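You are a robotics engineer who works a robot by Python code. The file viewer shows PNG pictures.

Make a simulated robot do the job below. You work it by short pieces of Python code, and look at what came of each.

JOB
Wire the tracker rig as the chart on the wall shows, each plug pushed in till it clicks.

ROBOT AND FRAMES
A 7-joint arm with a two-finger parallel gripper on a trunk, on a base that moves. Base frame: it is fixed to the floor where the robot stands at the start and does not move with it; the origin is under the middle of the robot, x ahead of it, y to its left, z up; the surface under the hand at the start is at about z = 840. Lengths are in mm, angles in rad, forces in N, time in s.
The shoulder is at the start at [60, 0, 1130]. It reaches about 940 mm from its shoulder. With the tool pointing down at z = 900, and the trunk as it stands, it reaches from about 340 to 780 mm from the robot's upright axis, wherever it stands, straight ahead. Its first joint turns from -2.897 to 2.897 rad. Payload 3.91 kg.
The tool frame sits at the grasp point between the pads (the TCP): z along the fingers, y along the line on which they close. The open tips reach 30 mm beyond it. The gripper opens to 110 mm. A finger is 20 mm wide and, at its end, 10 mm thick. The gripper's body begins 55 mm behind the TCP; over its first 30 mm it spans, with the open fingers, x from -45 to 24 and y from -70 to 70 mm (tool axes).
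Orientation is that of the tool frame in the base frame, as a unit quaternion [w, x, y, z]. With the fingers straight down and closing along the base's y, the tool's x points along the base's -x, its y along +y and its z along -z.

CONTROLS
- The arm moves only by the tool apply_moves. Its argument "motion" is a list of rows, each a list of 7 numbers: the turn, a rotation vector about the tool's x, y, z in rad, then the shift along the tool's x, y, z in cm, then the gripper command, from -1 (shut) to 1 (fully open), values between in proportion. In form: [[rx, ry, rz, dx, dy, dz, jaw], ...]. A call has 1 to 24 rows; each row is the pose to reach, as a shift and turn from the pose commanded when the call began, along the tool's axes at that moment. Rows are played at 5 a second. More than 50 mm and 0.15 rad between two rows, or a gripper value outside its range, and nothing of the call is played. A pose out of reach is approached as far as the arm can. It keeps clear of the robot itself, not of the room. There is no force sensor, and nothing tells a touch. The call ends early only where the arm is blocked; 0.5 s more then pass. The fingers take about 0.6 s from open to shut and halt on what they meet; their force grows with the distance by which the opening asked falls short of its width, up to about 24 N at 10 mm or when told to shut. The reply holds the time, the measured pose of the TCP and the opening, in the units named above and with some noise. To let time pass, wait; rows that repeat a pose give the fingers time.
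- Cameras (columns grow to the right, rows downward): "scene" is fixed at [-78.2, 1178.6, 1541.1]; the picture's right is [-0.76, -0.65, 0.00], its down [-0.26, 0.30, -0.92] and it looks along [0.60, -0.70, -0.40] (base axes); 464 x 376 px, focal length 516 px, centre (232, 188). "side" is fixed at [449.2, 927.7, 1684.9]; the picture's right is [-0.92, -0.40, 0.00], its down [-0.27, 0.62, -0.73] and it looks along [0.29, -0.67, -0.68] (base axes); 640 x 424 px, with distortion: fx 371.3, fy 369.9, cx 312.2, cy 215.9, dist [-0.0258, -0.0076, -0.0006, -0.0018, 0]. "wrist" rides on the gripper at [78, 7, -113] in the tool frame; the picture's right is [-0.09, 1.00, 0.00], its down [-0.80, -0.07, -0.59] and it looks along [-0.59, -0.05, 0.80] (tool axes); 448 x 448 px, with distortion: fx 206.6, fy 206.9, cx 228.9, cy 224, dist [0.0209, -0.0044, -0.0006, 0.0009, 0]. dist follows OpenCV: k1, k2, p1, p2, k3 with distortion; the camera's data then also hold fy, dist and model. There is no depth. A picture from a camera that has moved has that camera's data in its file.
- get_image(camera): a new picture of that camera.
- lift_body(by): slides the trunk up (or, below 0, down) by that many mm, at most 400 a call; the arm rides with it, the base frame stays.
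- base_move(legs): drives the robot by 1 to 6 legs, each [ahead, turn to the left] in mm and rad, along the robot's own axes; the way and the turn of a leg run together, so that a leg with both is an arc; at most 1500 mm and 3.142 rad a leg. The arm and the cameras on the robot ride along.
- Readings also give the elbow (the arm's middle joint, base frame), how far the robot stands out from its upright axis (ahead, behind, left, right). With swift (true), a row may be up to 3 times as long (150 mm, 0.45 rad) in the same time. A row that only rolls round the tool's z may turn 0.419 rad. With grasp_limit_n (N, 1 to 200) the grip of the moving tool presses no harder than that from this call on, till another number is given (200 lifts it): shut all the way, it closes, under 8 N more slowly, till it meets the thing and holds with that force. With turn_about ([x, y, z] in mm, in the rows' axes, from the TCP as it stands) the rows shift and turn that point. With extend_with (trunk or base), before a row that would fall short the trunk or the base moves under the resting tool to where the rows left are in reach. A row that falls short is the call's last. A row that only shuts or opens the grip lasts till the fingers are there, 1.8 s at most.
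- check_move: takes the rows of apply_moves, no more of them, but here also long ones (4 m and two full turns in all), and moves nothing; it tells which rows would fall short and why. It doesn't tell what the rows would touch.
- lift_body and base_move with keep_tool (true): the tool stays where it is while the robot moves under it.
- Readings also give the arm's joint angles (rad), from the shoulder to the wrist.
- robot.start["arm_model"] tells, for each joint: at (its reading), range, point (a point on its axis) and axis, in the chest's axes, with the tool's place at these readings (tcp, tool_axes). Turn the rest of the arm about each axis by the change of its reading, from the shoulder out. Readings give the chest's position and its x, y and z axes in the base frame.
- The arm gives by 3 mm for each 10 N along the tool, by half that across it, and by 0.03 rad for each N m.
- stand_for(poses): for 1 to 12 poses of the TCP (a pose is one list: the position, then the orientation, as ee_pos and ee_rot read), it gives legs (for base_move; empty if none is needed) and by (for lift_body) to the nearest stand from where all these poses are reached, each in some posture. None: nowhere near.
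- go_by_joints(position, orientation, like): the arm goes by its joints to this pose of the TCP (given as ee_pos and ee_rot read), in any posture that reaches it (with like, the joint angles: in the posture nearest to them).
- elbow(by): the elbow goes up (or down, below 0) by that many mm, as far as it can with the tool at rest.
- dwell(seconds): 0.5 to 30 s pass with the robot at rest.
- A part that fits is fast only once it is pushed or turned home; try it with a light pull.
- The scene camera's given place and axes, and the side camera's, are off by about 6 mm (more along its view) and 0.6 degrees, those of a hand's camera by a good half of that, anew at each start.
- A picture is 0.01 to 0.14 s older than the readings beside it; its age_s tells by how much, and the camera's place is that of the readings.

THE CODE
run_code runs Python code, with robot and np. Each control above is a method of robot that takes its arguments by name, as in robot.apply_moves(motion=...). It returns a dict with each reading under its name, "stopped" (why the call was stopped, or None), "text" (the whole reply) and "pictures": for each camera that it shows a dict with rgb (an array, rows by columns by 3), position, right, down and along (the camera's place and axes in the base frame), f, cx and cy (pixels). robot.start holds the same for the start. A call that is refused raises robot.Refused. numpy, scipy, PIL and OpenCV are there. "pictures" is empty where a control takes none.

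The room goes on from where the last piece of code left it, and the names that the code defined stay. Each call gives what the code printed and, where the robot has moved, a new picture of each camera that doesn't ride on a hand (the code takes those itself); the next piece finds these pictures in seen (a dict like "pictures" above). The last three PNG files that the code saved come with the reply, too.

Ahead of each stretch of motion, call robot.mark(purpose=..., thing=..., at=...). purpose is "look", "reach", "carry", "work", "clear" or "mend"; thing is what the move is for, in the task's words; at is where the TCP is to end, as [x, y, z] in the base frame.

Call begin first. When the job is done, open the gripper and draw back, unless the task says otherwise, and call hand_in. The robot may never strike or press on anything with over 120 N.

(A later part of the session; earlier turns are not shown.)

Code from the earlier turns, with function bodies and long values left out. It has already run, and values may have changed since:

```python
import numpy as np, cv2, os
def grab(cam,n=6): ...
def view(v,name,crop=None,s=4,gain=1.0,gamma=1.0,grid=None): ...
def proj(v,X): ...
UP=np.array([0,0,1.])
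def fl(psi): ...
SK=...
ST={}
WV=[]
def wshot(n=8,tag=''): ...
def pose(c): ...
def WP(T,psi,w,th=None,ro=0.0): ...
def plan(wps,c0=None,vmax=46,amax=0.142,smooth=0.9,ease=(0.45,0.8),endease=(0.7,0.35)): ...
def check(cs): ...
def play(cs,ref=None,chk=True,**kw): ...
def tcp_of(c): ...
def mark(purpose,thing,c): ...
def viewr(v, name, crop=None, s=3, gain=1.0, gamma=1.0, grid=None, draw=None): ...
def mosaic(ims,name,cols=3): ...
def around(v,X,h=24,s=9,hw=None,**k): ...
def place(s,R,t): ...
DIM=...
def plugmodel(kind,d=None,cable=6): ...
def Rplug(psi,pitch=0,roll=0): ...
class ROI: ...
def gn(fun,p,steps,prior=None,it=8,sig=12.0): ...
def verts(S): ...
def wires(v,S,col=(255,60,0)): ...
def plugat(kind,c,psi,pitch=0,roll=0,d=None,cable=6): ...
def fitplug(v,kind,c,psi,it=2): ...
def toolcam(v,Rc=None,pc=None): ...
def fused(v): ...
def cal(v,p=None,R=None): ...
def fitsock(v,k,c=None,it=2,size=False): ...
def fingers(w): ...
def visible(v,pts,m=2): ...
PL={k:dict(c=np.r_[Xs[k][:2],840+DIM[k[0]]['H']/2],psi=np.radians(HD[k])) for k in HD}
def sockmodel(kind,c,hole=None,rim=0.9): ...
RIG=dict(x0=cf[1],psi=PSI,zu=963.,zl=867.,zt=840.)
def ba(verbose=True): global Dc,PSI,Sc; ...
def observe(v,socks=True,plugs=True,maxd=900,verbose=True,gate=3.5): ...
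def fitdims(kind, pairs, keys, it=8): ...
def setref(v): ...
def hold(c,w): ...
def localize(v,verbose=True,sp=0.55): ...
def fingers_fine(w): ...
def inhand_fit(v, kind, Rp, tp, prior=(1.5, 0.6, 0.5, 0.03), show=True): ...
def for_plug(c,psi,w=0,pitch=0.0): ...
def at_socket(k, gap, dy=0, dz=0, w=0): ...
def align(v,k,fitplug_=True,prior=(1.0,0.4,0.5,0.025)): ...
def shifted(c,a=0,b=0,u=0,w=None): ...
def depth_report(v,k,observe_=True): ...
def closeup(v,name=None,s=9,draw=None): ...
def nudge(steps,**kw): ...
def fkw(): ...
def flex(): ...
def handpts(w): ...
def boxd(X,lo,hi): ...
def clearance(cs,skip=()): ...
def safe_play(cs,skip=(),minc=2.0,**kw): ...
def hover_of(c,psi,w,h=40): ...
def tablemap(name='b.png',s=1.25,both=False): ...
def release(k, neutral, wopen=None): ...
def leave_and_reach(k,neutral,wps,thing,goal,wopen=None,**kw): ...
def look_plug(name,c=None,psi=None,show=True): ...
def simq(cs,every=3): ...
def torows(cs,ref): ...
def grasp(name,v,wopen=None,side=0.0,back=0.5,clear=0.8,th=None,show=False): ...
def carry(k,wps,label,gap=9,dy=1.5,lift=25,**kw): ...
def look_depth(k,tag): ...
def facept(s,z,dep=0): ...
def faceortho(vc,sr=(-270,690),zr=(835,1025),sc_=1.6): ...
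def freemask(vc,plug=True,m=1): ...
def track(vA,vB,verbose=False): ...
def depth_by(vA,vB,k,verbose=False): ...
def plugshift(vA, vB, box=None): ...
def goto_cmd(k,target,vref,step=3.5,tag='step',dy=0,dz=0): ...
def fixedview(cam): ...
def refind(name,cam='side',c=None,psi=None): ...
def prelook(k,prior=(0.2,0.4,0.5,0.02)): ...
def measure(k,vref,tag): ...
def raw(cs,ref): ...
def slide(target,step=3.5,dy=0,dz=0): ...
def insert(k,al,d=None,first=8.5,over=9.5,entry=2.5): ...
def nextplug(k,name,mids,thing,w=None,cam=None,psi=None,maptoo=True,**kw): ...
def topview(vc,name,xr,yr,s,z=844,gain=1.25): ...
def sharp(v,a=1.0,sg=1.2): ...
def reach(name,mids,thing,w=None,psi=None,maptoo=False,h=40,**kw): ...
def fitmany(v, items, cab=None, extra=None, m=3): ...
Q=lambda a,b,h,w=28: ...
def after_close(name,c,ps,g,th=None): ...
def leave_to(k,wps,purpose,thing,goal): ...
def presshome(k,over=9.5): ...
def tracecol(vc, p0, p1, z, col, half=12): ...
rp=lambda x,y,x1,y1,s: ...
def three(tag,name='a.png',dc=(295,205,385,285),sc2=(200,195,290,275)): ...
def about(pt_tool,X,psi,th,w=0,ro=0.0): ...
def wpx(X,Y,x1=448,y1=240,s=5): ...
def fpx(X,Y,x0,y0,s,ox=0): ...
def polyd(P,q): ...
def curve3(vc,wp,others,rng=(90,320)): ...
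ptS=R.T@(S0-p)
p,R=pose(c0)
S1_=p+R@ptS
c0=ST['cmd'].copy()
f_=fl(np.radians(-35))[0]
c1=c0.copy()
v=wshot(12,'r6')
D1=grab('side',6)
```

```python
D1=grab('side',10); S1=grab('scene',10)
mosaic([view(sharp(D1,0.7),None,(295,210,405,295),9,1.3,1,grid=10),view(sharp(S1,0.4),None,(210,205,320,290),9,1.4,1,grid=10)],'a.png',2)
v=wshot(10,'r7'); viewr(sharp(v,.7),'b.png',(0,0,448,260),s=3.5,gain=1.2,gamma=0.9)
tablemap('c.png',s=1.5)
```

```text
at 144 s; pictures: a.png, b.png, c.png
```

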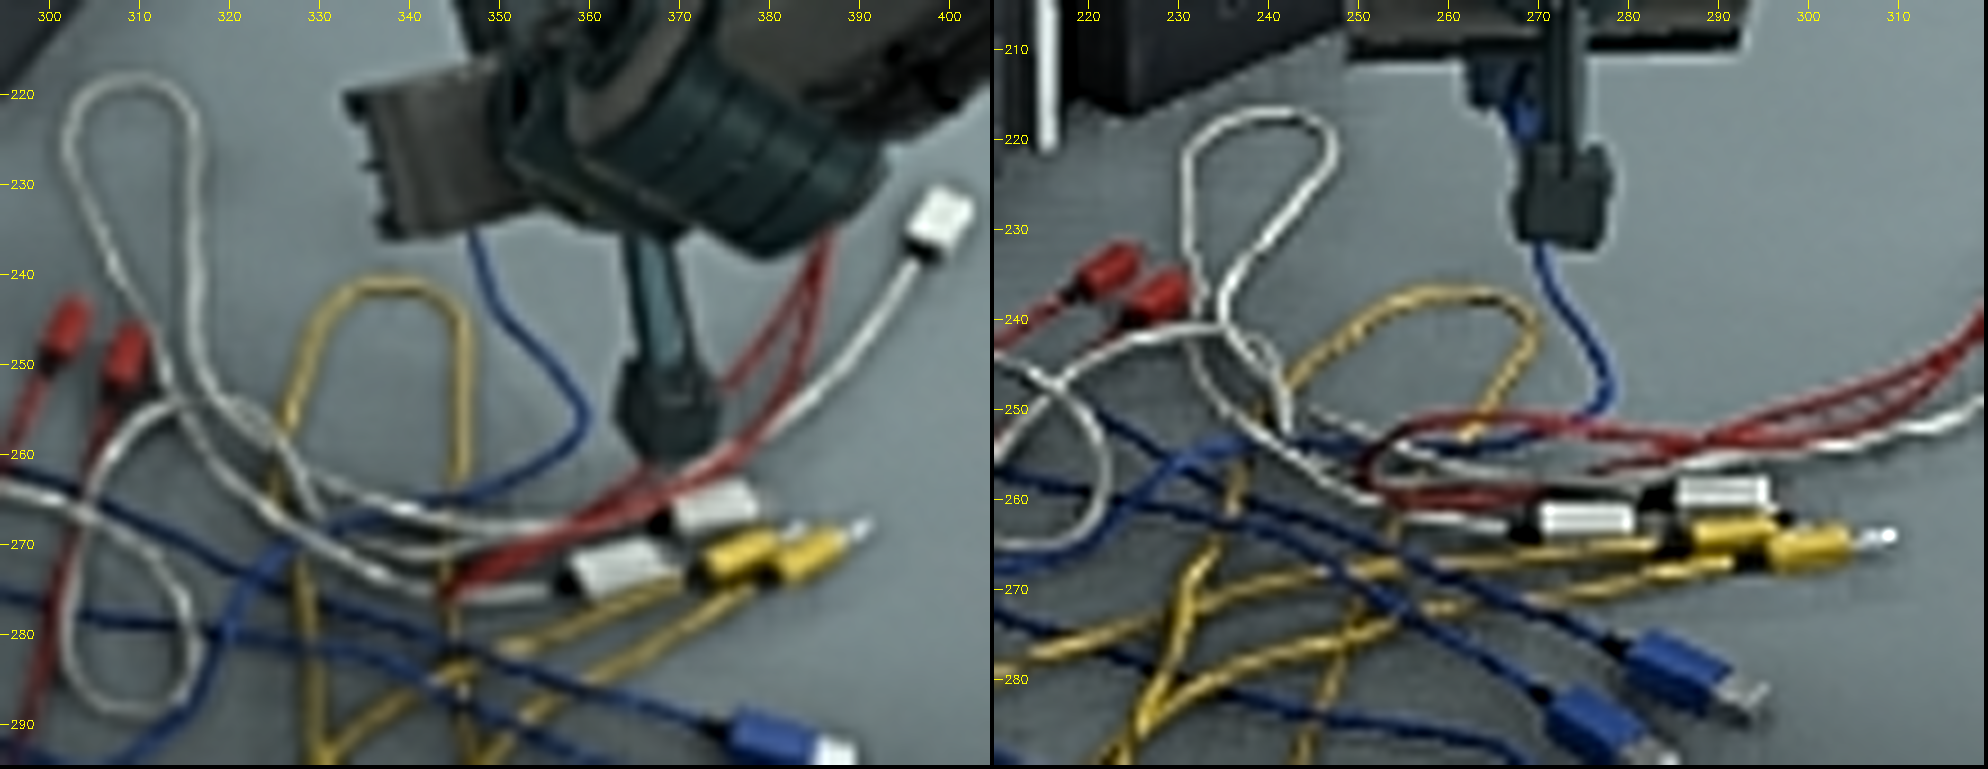

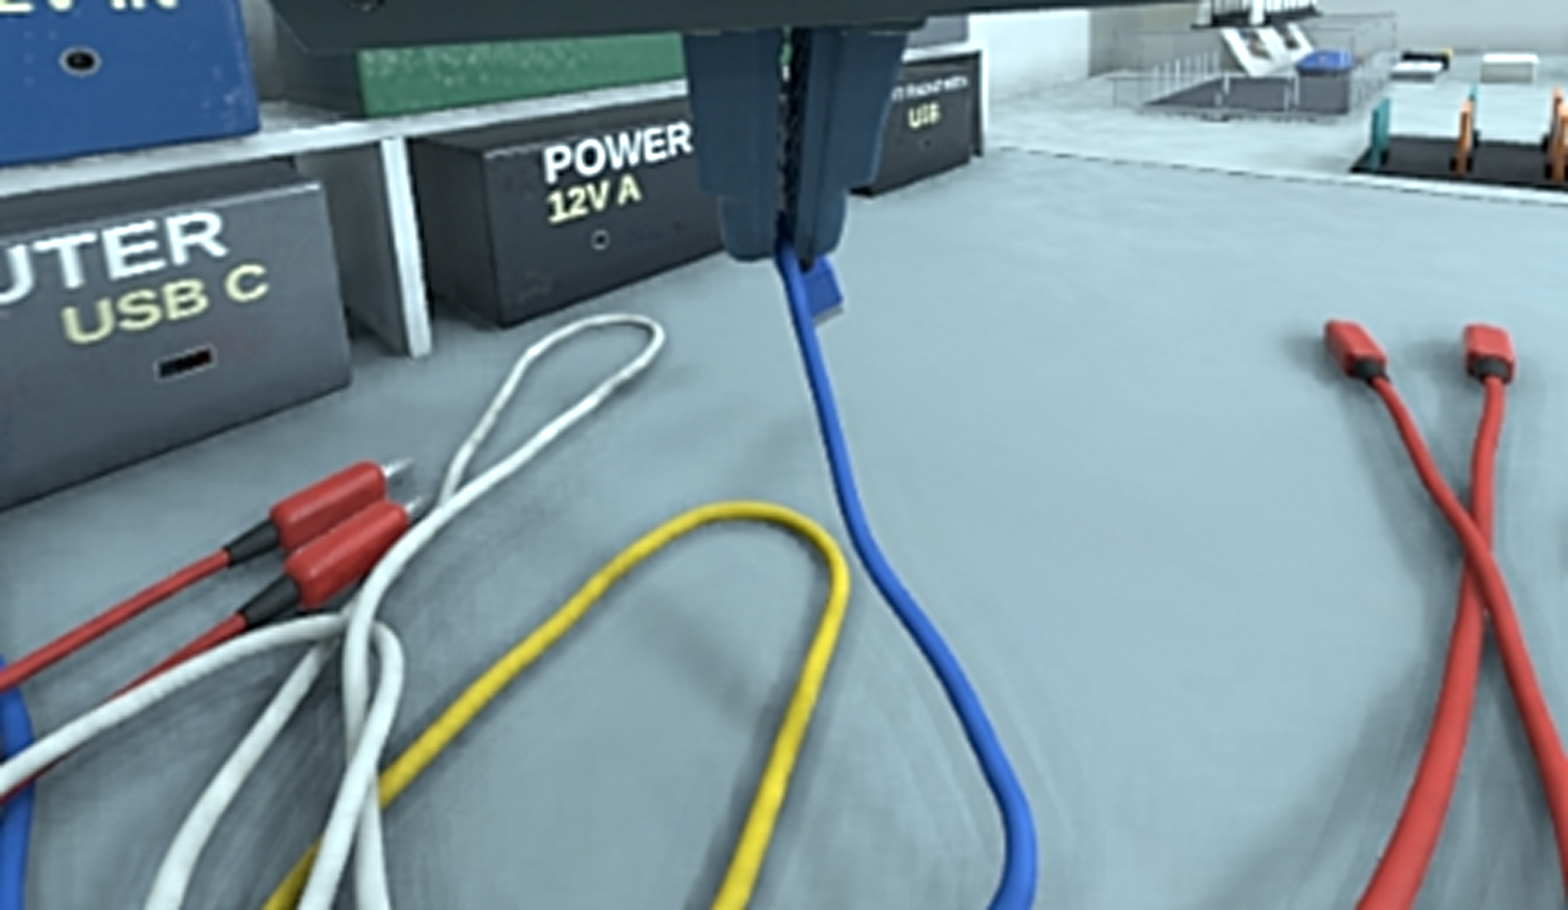

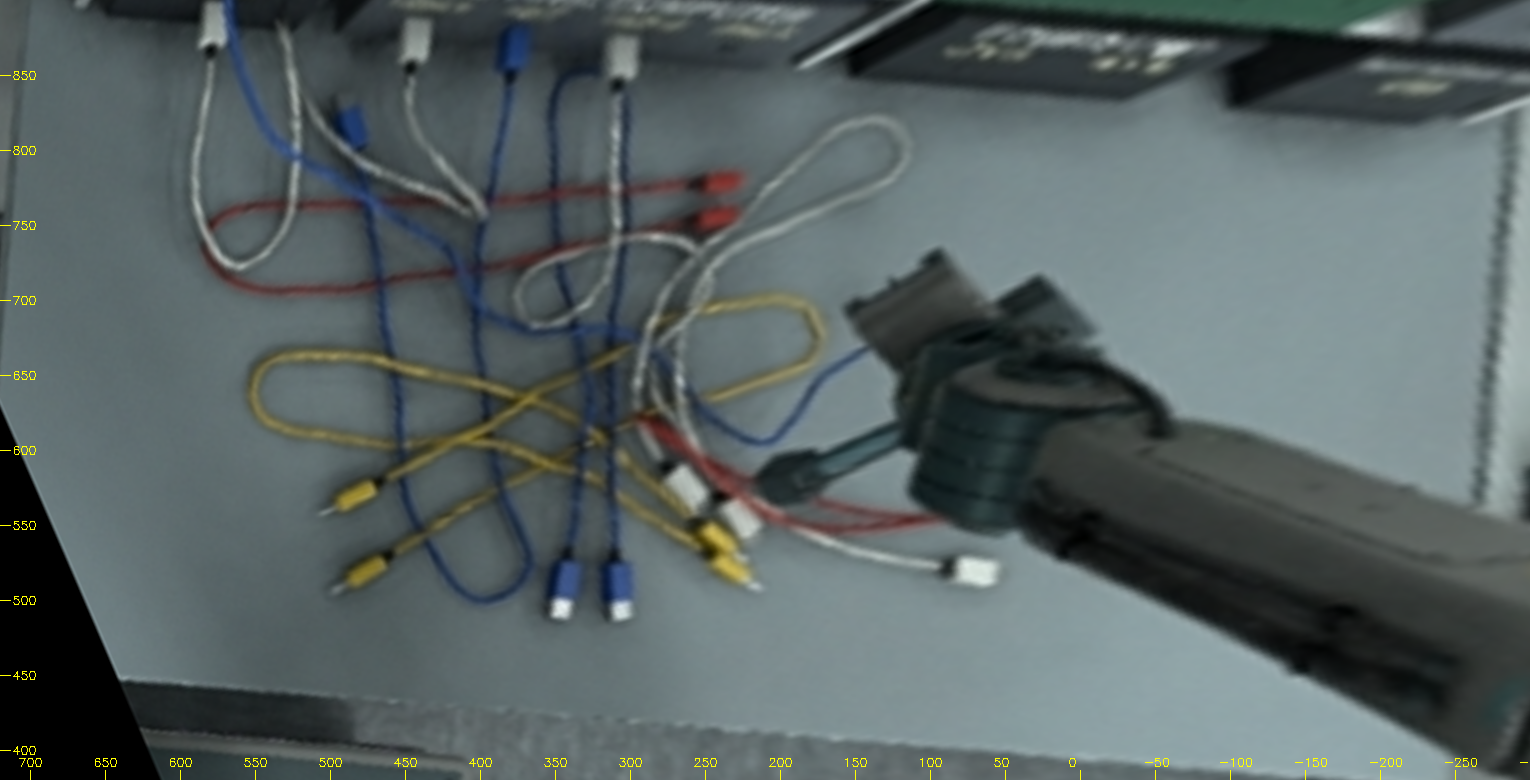

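```python
v=wshot(24,'r8'); observe(v,plugs=False,maxd=400,verbose=False); localize(v,False); vc=cal(v)
print(DIM)
mosaic([viewr(sharp(v,.7),None,(195,155,240,200),s=18,gain=1.5,gamma=0.8,grid=10),view(sharp(S1,0.4),None,(255,205,285,235),27,1.8,1,grid=10)],'a.png',2)
```

```text
{'B': {'L': 25.5, 'W': 13.6, 'H': 11.2, 'tl': 12, 'tw': 11.7, 'th': 7.8, 'bl': 10, 'bd': 7.5, 'c': 0.8}, 'W': {'L': 26.3, 'W': 16.4, 'H': 9.3, 'tl': 6.8, 'tw': 12.2, 'th': 4.5, 'bl': 9.8, 'bd': 8.0, 'c': 0.8}, 'Y': {'L': 24.4, 'W': 10.2, 'H': 10.2, 'tl': 14, 'tw': 3.6, 'th': 3.6, 'bl': 10.5, 'bd': 6.5}, 'R': {'L': 23, 'W': 11.3, 'H': 11.3, 'tl': 9.5, 'tw': 5.5, 'th': 5.5, 'bl': 11, 'bd': 7}}
at 144 s; pictures: a.png
```

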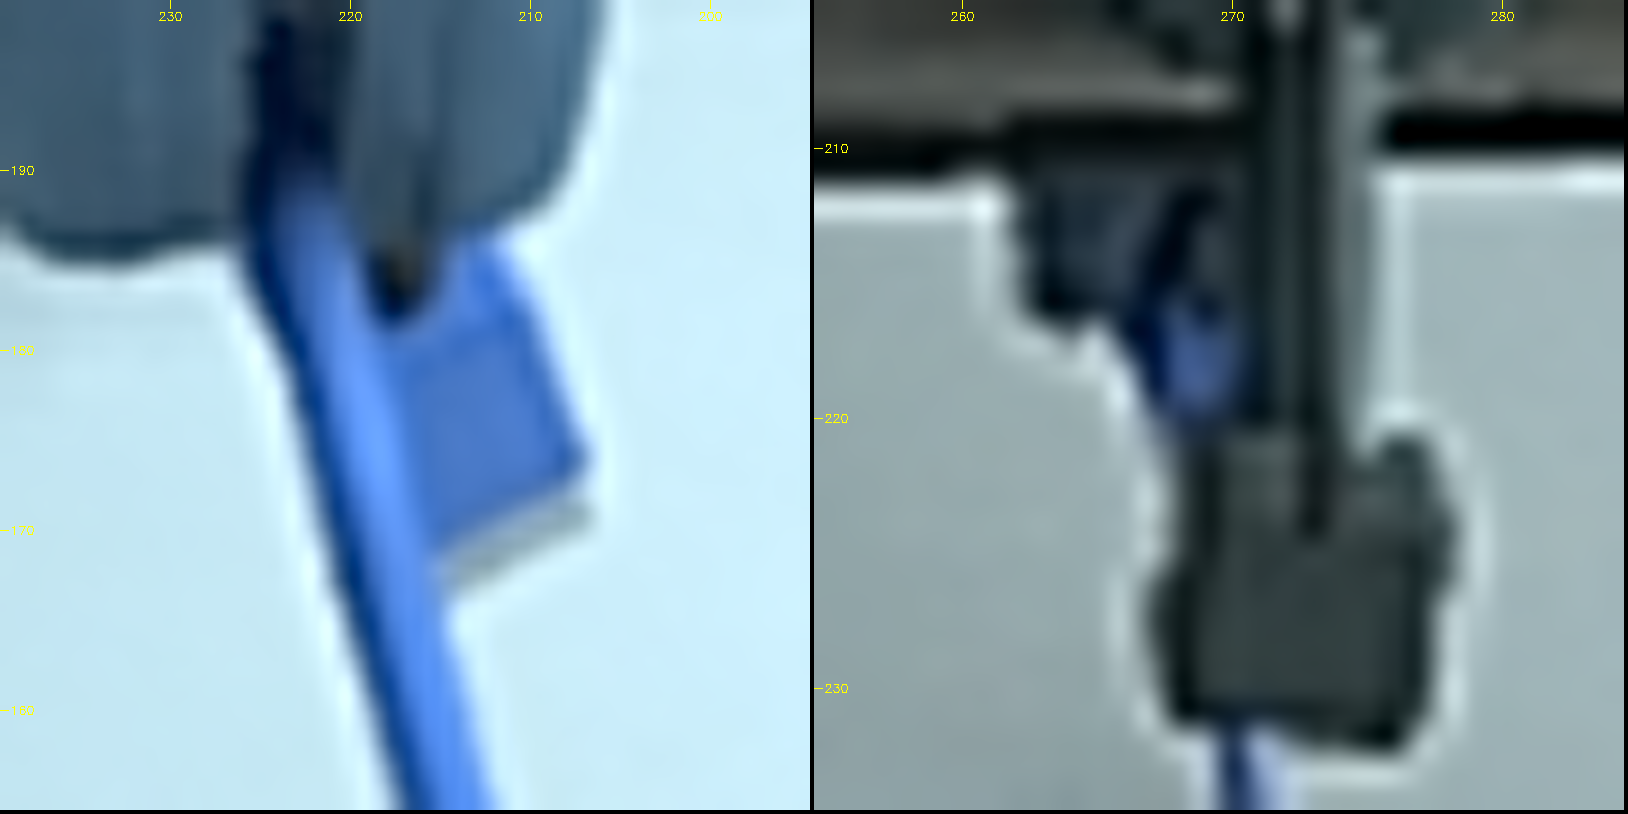

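```python
for n,c in (('R1a',(779,241)),('R1b',(756,243))):
    c2,ps,e=fitplug(vc,'R',np.r_[c,RIG['zt']+5.65],np.radians(-85)); PL[n]=dict(c=c2,psi=ps); print(n,np.round(c2,1),np.degrees(ps),e)
ST['thing']='blue cable plug'
c0=ST['cmd'].copy()
w1=WP([655,118,916],np.radians(-58),0,th=np.radians(42)); w2=WP([646,128,880],np.radians(-62),0,th=np.radians(39)); w3=WP([636,146,849.5],np.radians(-64),0,th=np.radians(36))
mark('mend','blue cable, laid aside till the white ends are off it',w3)
safe_play(plan([w1,w2,w3],c0=c0,vmax=28,smooth=0.6),ref=pose(c0))
v=wshot(10,'laid'); D1=grab('side',6)
mosaic([viewr(sharp(v,.7),None,(130,100,330,260),s=5,gain=1.3,gamma=0.9,grid=20),view(sharp(D1,0.7),None,(310,195,400,285),9,1.3,1,grid=10)],'b.png',2)
```

```text
R1a [776.4 240.9 846.5] -86.46286297927828 13.287797893894906
R1b [754.2 245.1 846.5] -76.63352065493716 25.401116484718777
 clearance {'table_f': (2.8, 5)}
t 145.5 tip [635.6 144.4 851.2] psi -64.3 th 36.1 roll -0.1 w 2.7 q [-0.38  0.51 -0.31  2.24 -1.26  0.44  2.34] stop: None
  rows 6 err [-0.4 -1.6  1.7] [-0.006   0.0023 -0.0021]
at 146 s; pictures: scene, side
```

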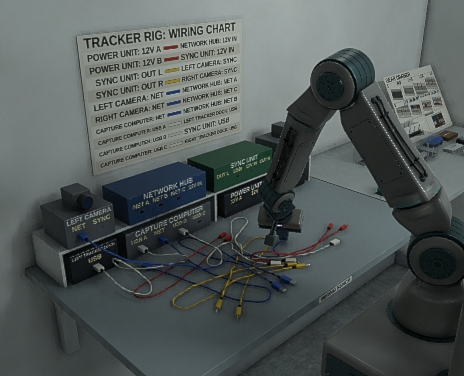

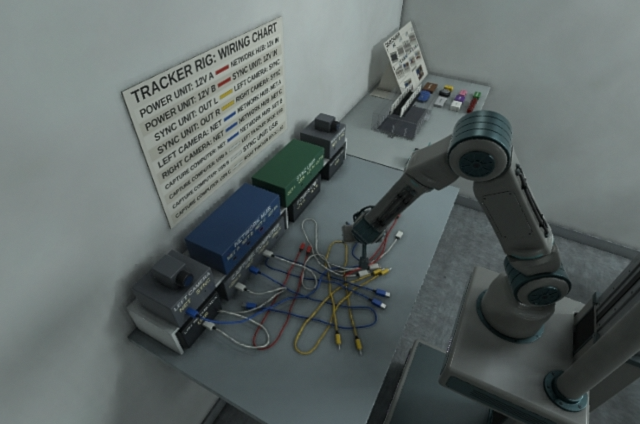

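```python
mosaic([viewr(sharp(v,.7),None,(130,100,330,260),s=5,gain=1.3,gamma=0.9,grid=20),view(sharp(D1,0.7),None,(310,195,400,285),9,1.3,1,grid=10)],'c.png',2)
viewr(sharp(v,.7),'a.png',(100,0,448,260),s=4,gain=1.2,gamma=0.9)
```

```text
at 146 s; pictures: a.png
```

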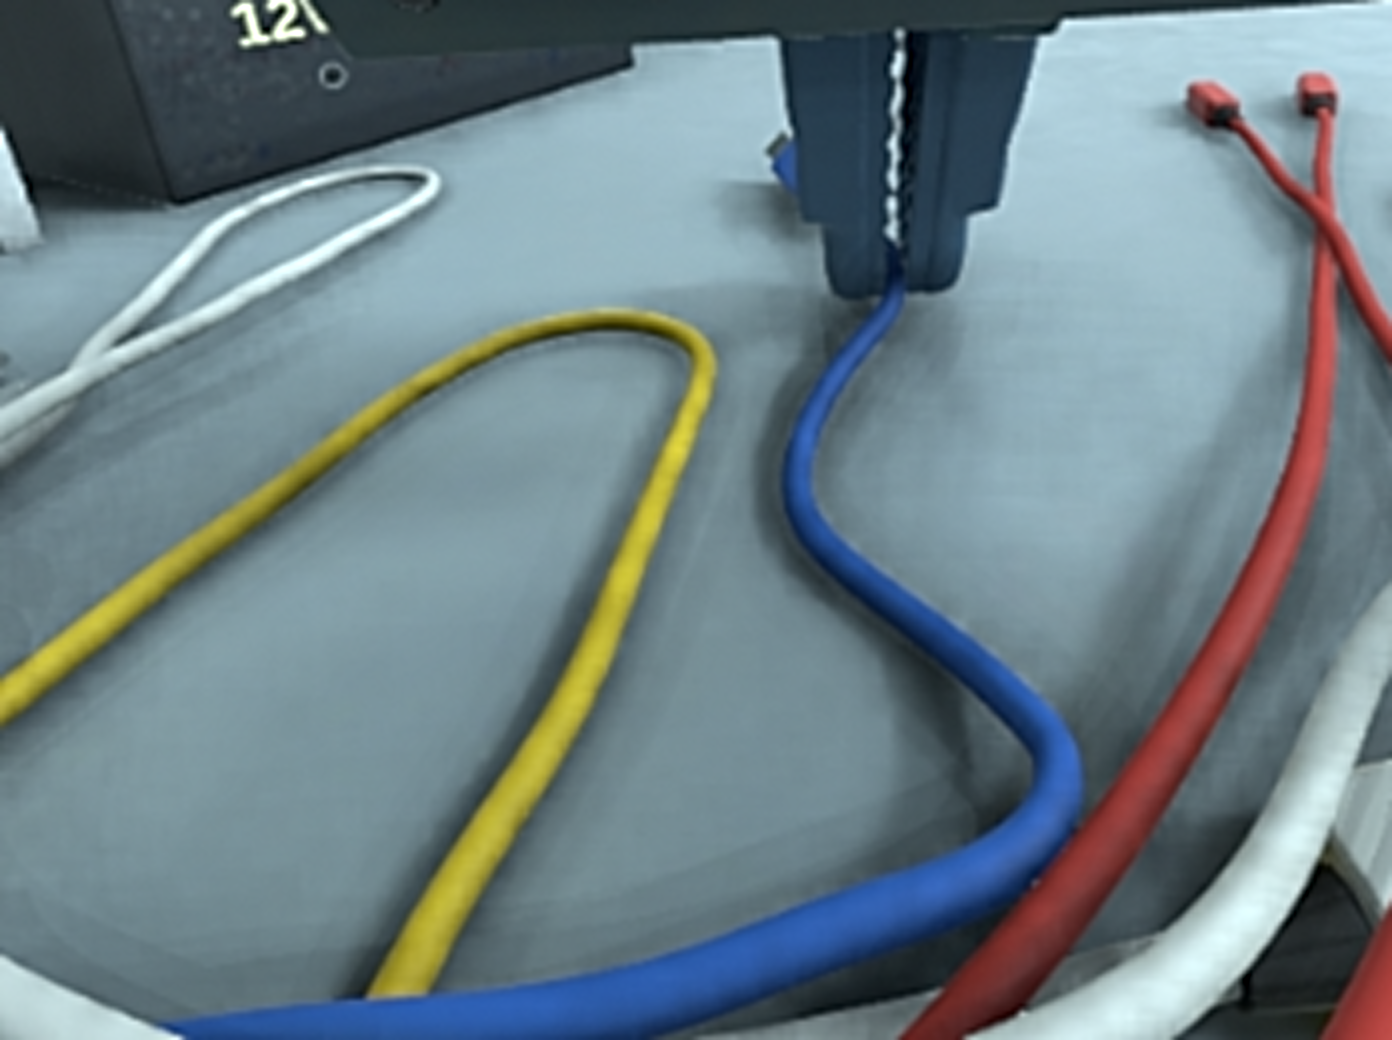

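```python
v=wshot(20,'laid2'); S1=grab('scene',6)
mosaic([viewr(sharp(v,.7),None,(225,190,275,240),s=12,gain=1.5,gamma=0.8,grid=10),view(sharp(D1,0.7),None,(330,205,380,255),12,1.3,1,grid=10),view(sharp(S1,0.4),None,(250,205,300,255),12,1.6,1,grid=10)],'c.png',3)
```

```text
at 146 s; pictures: c.png
```

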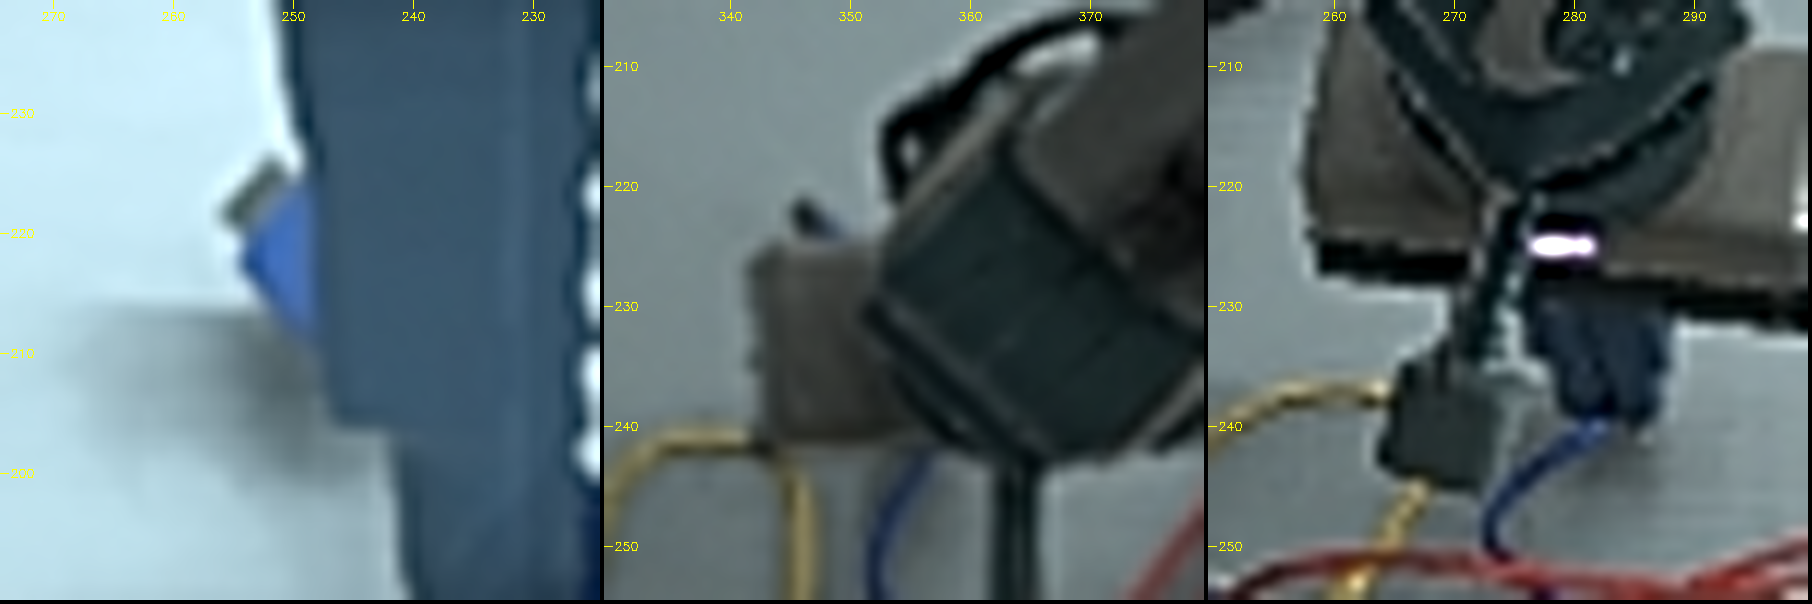

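```python
print([(i,w['tag']) for i,w in enumerate(WV)])
```

```text
[(0, 'start'), (1, 'stand'), (2, 'stand low'), (3, 'way1'), (4, 'hover B1a'), (5, 'grasp B1a'), (6, 'pre CN'), (7, 'in4 CN'), (8, 'in10 CN'), (9, 'in18 CN'), (10, 'in21 CN'), (11, 'pull CN'), (12, 'hover W1b'), (13, 'grasp W1b'), (14, 'pre LD'), (15, 'in LD'), (16, 'in LD'), (17, 'home LD'), (18, 'pull LD'), (19, 'pull2 LD'), (20, 'step LD'), (21, 'step LD'), (22, 'step LD'), (23, 'step LD'), (24, 'step LD'), (25, 'step LD'), (26, 'step LD'), (27, 'step LD'), (28, 'home LD'), (29, 'step LD'), (30, 'hover W1a'), (31, 'grasp W1a'), (32, 'pre CA'), (33, 'in CA'), (34, 'home CA'), (35, 'pull CA'), (36, 'hover B3b'), (37, 'grasp B3b'), (38, 'pre LCnet'), (39, 'in LCnet'), (40, 'home LCnet'), (41, 'pull LCnet'), (42, 'heap1'), (43, 'hover W3a'), (44, 'around W3a'), (45, 'grasp W3a'), (46, 'pre CB'), (47, 'in CB'), (48, 'home CB'), (49, 'pull CB'), (50, 'heap2'), (51, 'hover B3 tail'), (52, 'pull B3 tail'), (53, 'pull B3 tail'), (54, 'heap3'), (55, 'hover B3 cord'), (56, 'lift B3a'), (57, 'lift B3a'), (58, 'lift B3a'), (59, 'lift B3a'), (60, 'B3a free'), (61, 'B3a held'), (62, 'r0'), (63, 'r0'), (64, 'r1'), (65, 'r2'), (66, 'r3'), (67, 'r4'), (68, 'r5'), (69, 'r6'), (70, 'r7'), (71, 'r8'), (72, 'laid'), (73, 'laid2')]
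at 146 s; pictures: none, as the robot has not moved
```

```python
ims=[viewr(sharp(WV[4],.7),None,(195,110,255,170),s=8,gain=1.3),viewr(sharp(WV[36],.7),None,(195,110,255,170),s=8,gain=1.3)]
w=cal(WV[38]); uv=proj(w,SK['HA']); print(uv)
w46=cal(WV[46])
ims.append(around(cal(WV[39]),SK['LCnet'],30,8,gain=1.5))
for k in ('HC','HB'):
    best=min([x for x in WV if 'fit' in x and (lambda u:(20<u[0]<428 and 20<u[1]<250))(proj(cal(x),SK[k]))],key=lambda x:np.linalg.norm(cal(x)['position']-SK[k]))
    print(k,best['tag'],np.linalg.norm(cal(best)['position']-SK[k])); ims.append(around(sharp(cal(best),.7),SK[k],15,16,gain=1.8))
ims+= [viewr(sharp(WV[i],.7),None,(180,120,300,240),s=4,gain=1.3) for i in (55,56,57)]
mosaic(ims,'a.png',4)
```

```text
[ 48.84151825 226.82582941]
HC way1 340.46825099192927
HB way1 337.18191936519634
at 146 s; pictures: a.png
```

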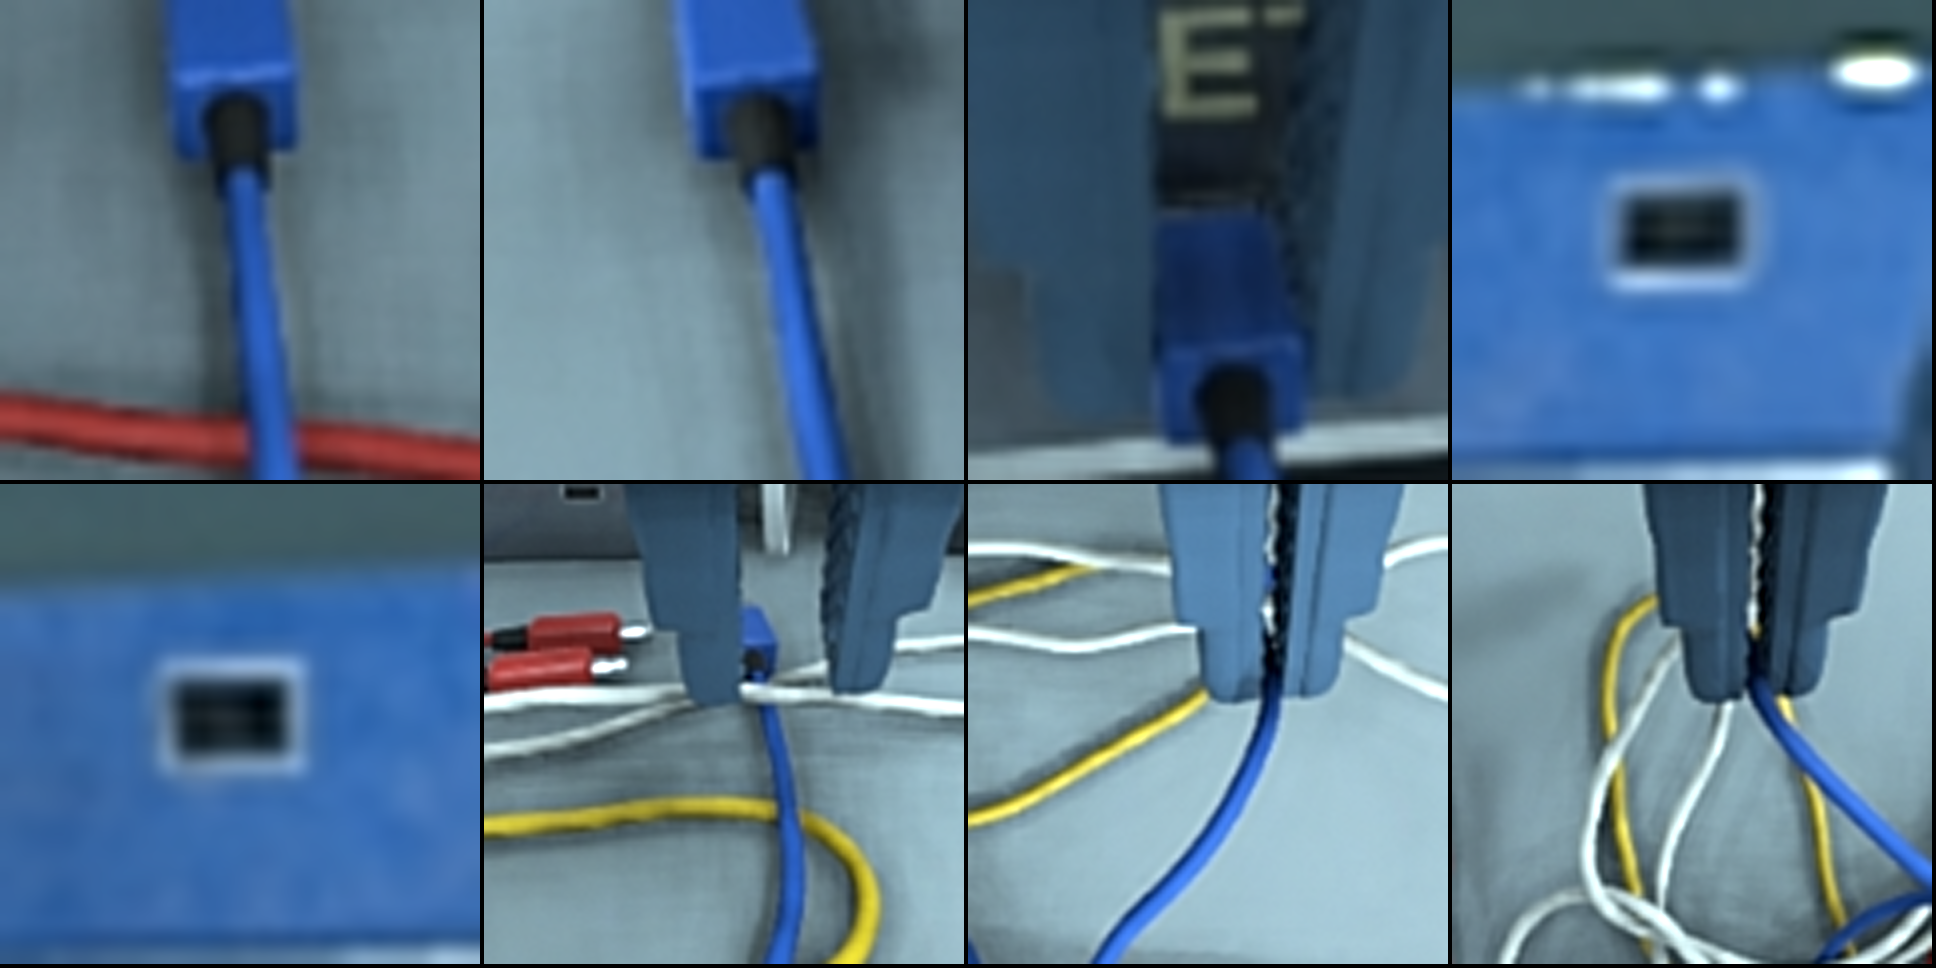

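```python
c0=ST['cmd'].copy()
c1=WP([635,148,852.5],np.radians(-66),0,th=np.radians(24),ro=np.radians(-34))
p,R=pose(c1); H,nf=handpts(12); X=H@R.T+p; print(X[:nf,2].min(),X[nf:][np.argmin(X[nf:,2])])
cs=plan([c1],c0=c0); print(check(cs),clearance(cs))
```

```text
840.3790845571725 [699.71707729 238.65833749 869.63959597]
every row is in reach {'table_f': (0.1, 6)}
at 146 s; pictures: scene, side
```

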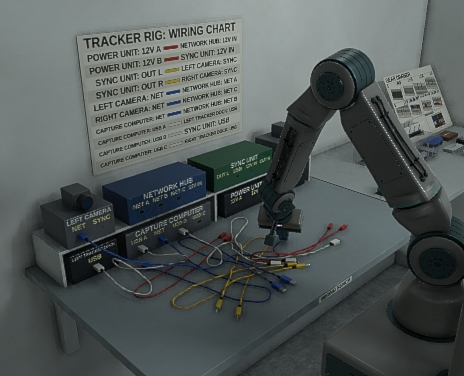

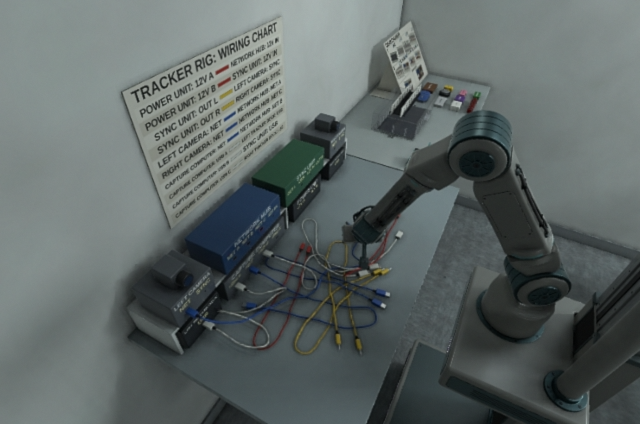

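```python
c1=WP([638,134,853.5],np.radians(-70),0,th=np.radians(23),ro=np.radians(-33))
mark('mend','blue cable, laid aside till the white ends are off it',c1)
safe_play(plan([c1],c0=c0),ref=pose(c0))
v=wshot(16,'laid3'); D1=grab('side',6); S1=grab('scene',6)
mosaic([viewr(sharp(v,.7),None,(185,160,285,260),s=6,gain=1.5,gamma=0.8,grid=10),view(sharp(D1,0.7),None,(330,200,380,250),12,1.3,1,grid=10),view(sharp(S1,0.4),None,(260,205,310,255),12,1.6,1,grid=10)],'c.png',3)
```

```text
clearance {'table_f': (1.5, 6)}
t 147.7 tip [638.4 133.7 856. ] psi -69.6 th 18.9 roll -33.0 w 2.7 q [-0.11  0.73 -0.04  1.74 -0.6   1.15  1.48] stop: None
  rows 7 err [ 0.4 -0.3  2.5] [ 0.0068 -0.0058  0.0008]
at 148 s; pictures: scene, side, c.png
```

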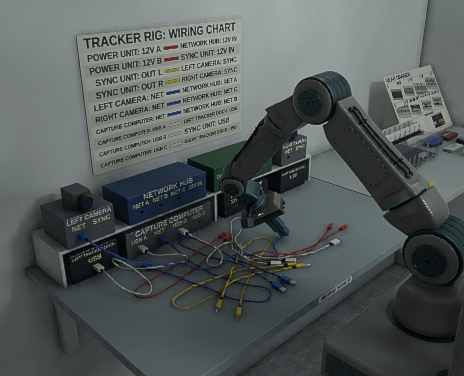

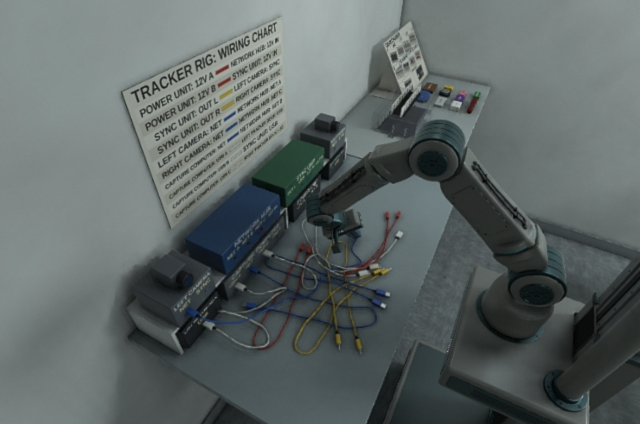

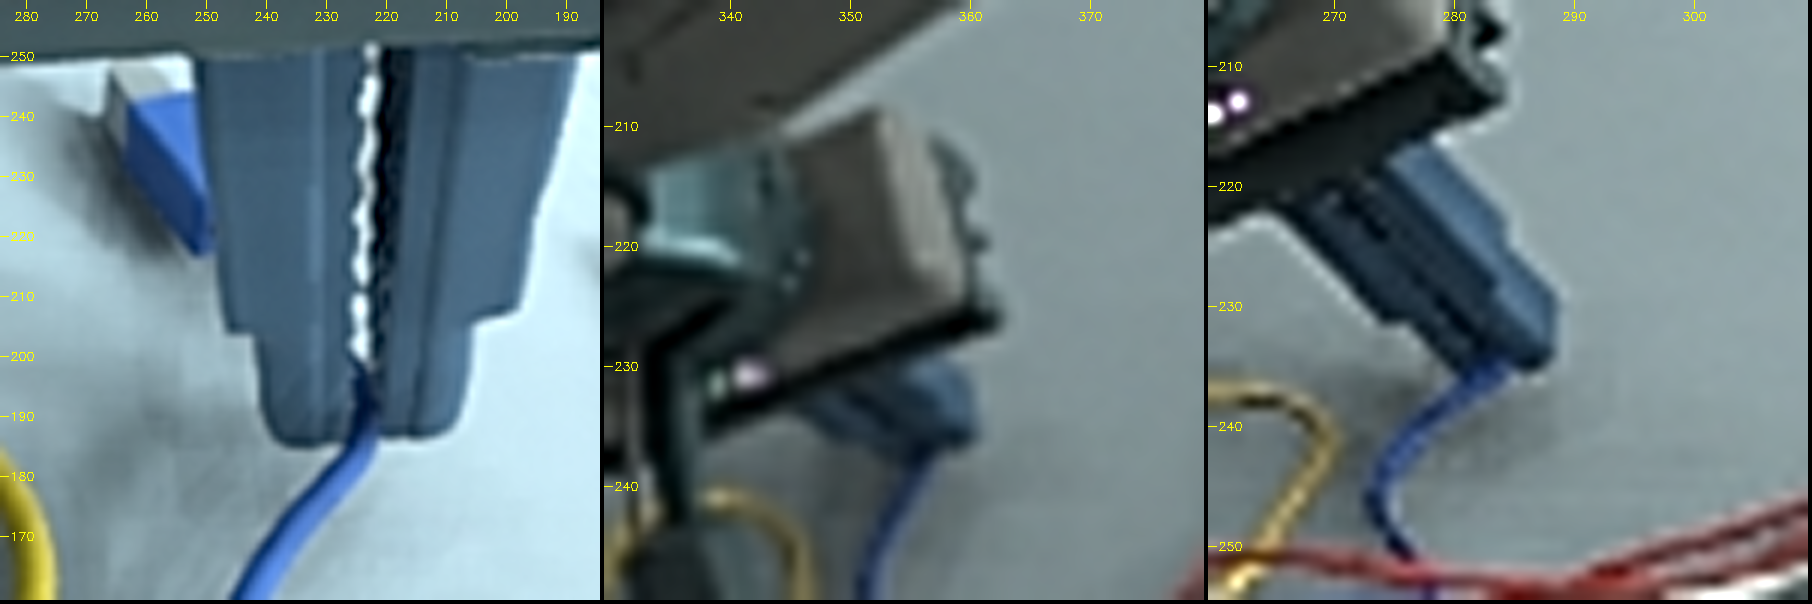

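```python
from scipy.optimize import least_squares
viewr(sharp(v,.7),'a.png',(240,205,280,255),s=20,gain=1.5,gamma=0.8,grid=5)
vc=cal(v)
d=DIM['B']; L=d['L']/2
obs=np.array([[263.3,242],[264,232],[251,216.5],[250,225.5],[266.5,247.5],[267,240]])
for nm,(W_,H_,tw,th_) in {'wide top':(13.6,11.2,11.7,7.8),'narrow top':(11.2,13.6,7.8,11.7)}.items():
    M=np.array([[L,W_/2,H_/2],[L,W_/2,-H_/2],[-L,W_/2,-H_/2],[-L,W_/2,H_/2],[L+12,tw/2,th_/2],[L+12,tw/2,-th_/2]])
    def res(p):
        R=Rplug(p[3],p[4],p[5]); X=M@R.T+p[:3]; r=(np.array([proj(vc,x) for x in X])-obs).ravel()
        e=proj(vc,p[:3]+R@[L,-W_/2,H_/2])-proj(vc,p[:3]+R@[L,W_/2,H_/2]); sl=e[1]/-e[0]
        allv=np.array([[a,b*W_/2,c*H_/2] for a in (-L,L) for b in (-1,1) for c in (-1,1)])@R.T+p[:3]
        return np.r_[r,(sl-2/11.3)*11,(allv[:,2].min()-RIG['zt']-0.3)*0.3]
    s=least_squares(res,[670,90,848,np.radians(-50),0,0]); print(nm,np.round(s.x[:3],1),np.round(np.degrees(s.x[3:])),np.round(s.fun,1))
```

```text
wide top [674.1  98.4 850.9] [-40.  -4. -23.] [-0.7 -0.4 -0.6  0.3  0.4 -0.2  0.1  0.3  0.5 -0.6  0.4  0.5  0.2  0.3]
narrow top [675.8  92.6 847.1] [-37.  -2. -25.] [-0.5  0.2 -0.5 -0.3  0.4 -0.9  0.   0.6  0.2  1.1  0.2 -0.4  0.8 -0.9]
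at 148 s; pictures: a.png
```

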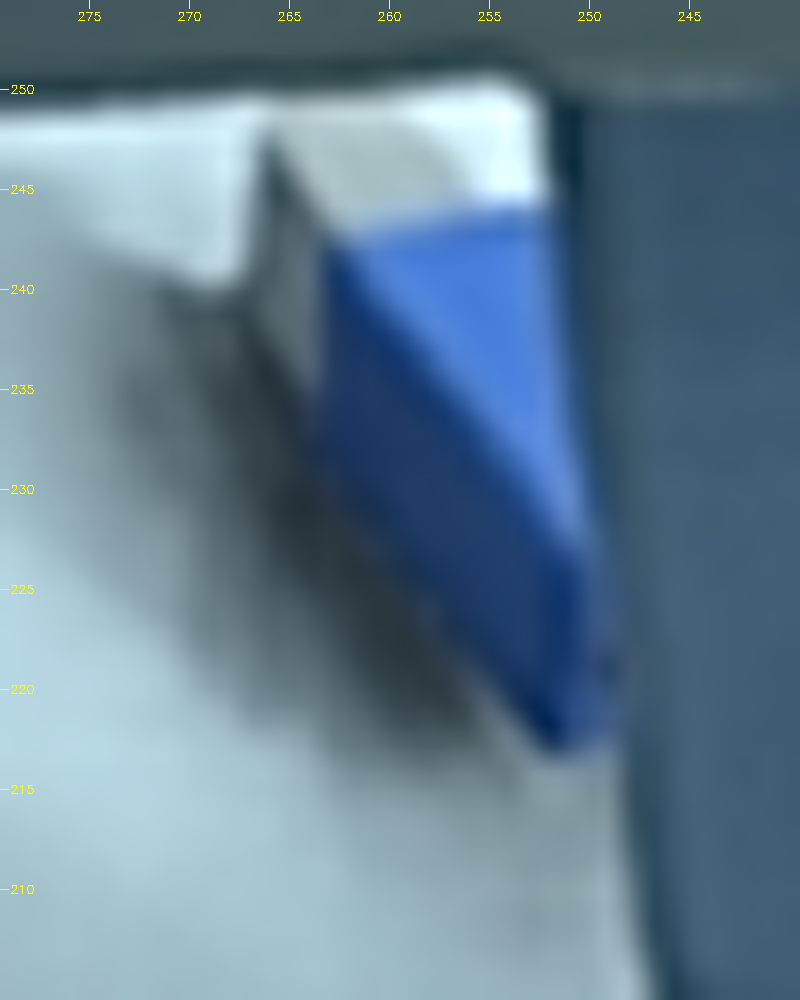

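```python
c0=ST['cmd'].copy()
c1=WP([636,140,877],np.radians(-62),0,th=np.radians(36),ro=np.radians(-14))
mark('mend','blue cable, laid aside till the white ends are off it',c1)
safe_play(plan([c1],c0=c0),ref=pose(c0))
v=wshot(16,'laid4'); D1=grab('side',6); S1=grab('scene',6)
mosaic([viewr(sharp(v,.7),None,(185,150,285,250),s=6,gain=1.5,gamma=0.8,grid=10),view(sharp(D1,0.7),None,(330,200,380,250),12,1.3,1,grid=10),view(sharp(S1,0.4),None,(260,205,310,255),12,1.6,1,grid=10)],'c.png',3)
```

```text
clearance {'table_f': (4.9, 0)}
t 149.2 tip [635.1 139.  879.3] psi -61.9 th 34.6 roll -14.0 w 2.8 q [-0.29  0.5  -0.18  2.12 -0.99  0.71  1.88] stop: None
  rows 5 err [-0.9 -1.   2.3] [ 0.0011 -0.0037  0.0008]
at 149 s; pictures: scene, side, c.png
```

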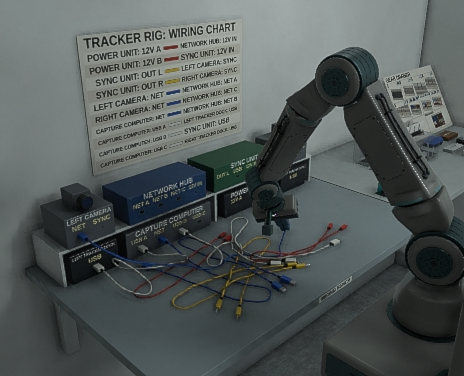

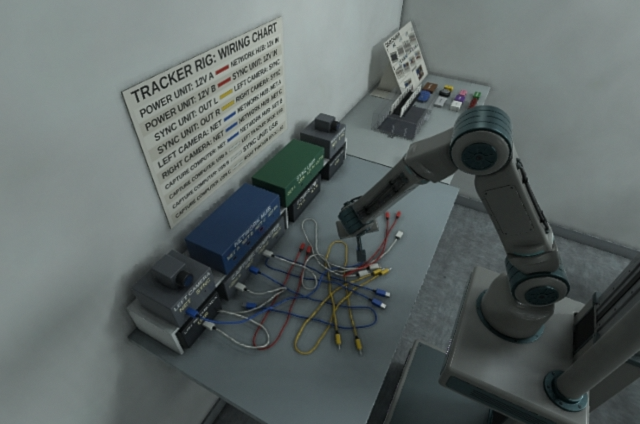

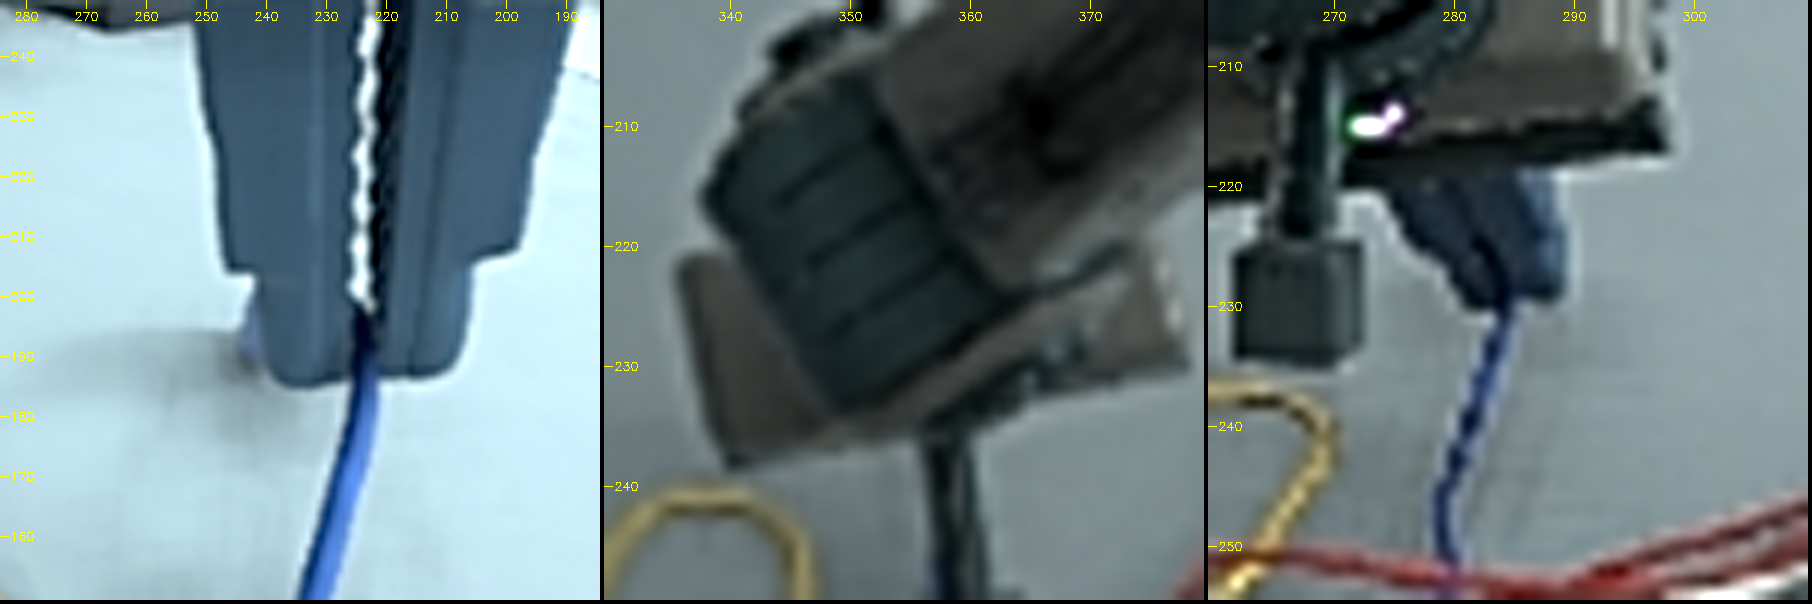

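```python
c0=ST['cmd'].copy()
mark('clear','blue cable',hold(c0,20))
play([hold(c0,20)],ref=pose(c0),chk=False)
c=PL['R1b']['c']; ps=np.radians(-82); PL['R1b']['psi']=ps
ST['thing']='red cable plug for POWER UNIT 12V A'
mark('reach',ST['thing'],WP(c,ps,15))
h=hover_of(c,ps,15,h=45)
safe_play(plan([WP([640,160,905],np.radians(-68),20,th=np.radians(32),ro=np.radians(-6)),WP([715,235,910],np.radians(-78),15),h],c0=hold(c0,20)),ref=pose(c0))
v=look_plug('R1b',psi=ps); vc=cal(v)
topview(cal(sharp(v,.7)),'b.png',(600,860),(30,330),4)
```

```text
t 149.9 tip [635.4 139.  879.3] psi -62.0 th 34.5 roll -14.0 w 20.0 q [-0.28  0.5  -0.17  2.12 -0.98  0.71  1.88] stop: None
  rows 1 err [-0.6 -1.   2.3] [-0.0007 -0.0054  0.0004]
 clearance {}
t 151.6 tip [753.  253.8 894. ] psi -82.2 th 29.7 roll -0.1 w 14.9 q [-0.32  0.69 -0.05  1.6  -0.6   0.98  2.  ] stop: None
  rows 6 err [ 0.2 -1.2  2.1] [-0.0036 -0.0045 -0.001 ]
R1b [756.6 246.9 846.5] psi -76.3 e 15.0 moved [2.3 1.8 0. ] socket obs 1
at 152 s; pictures: scene, side, a.png, b.png
```

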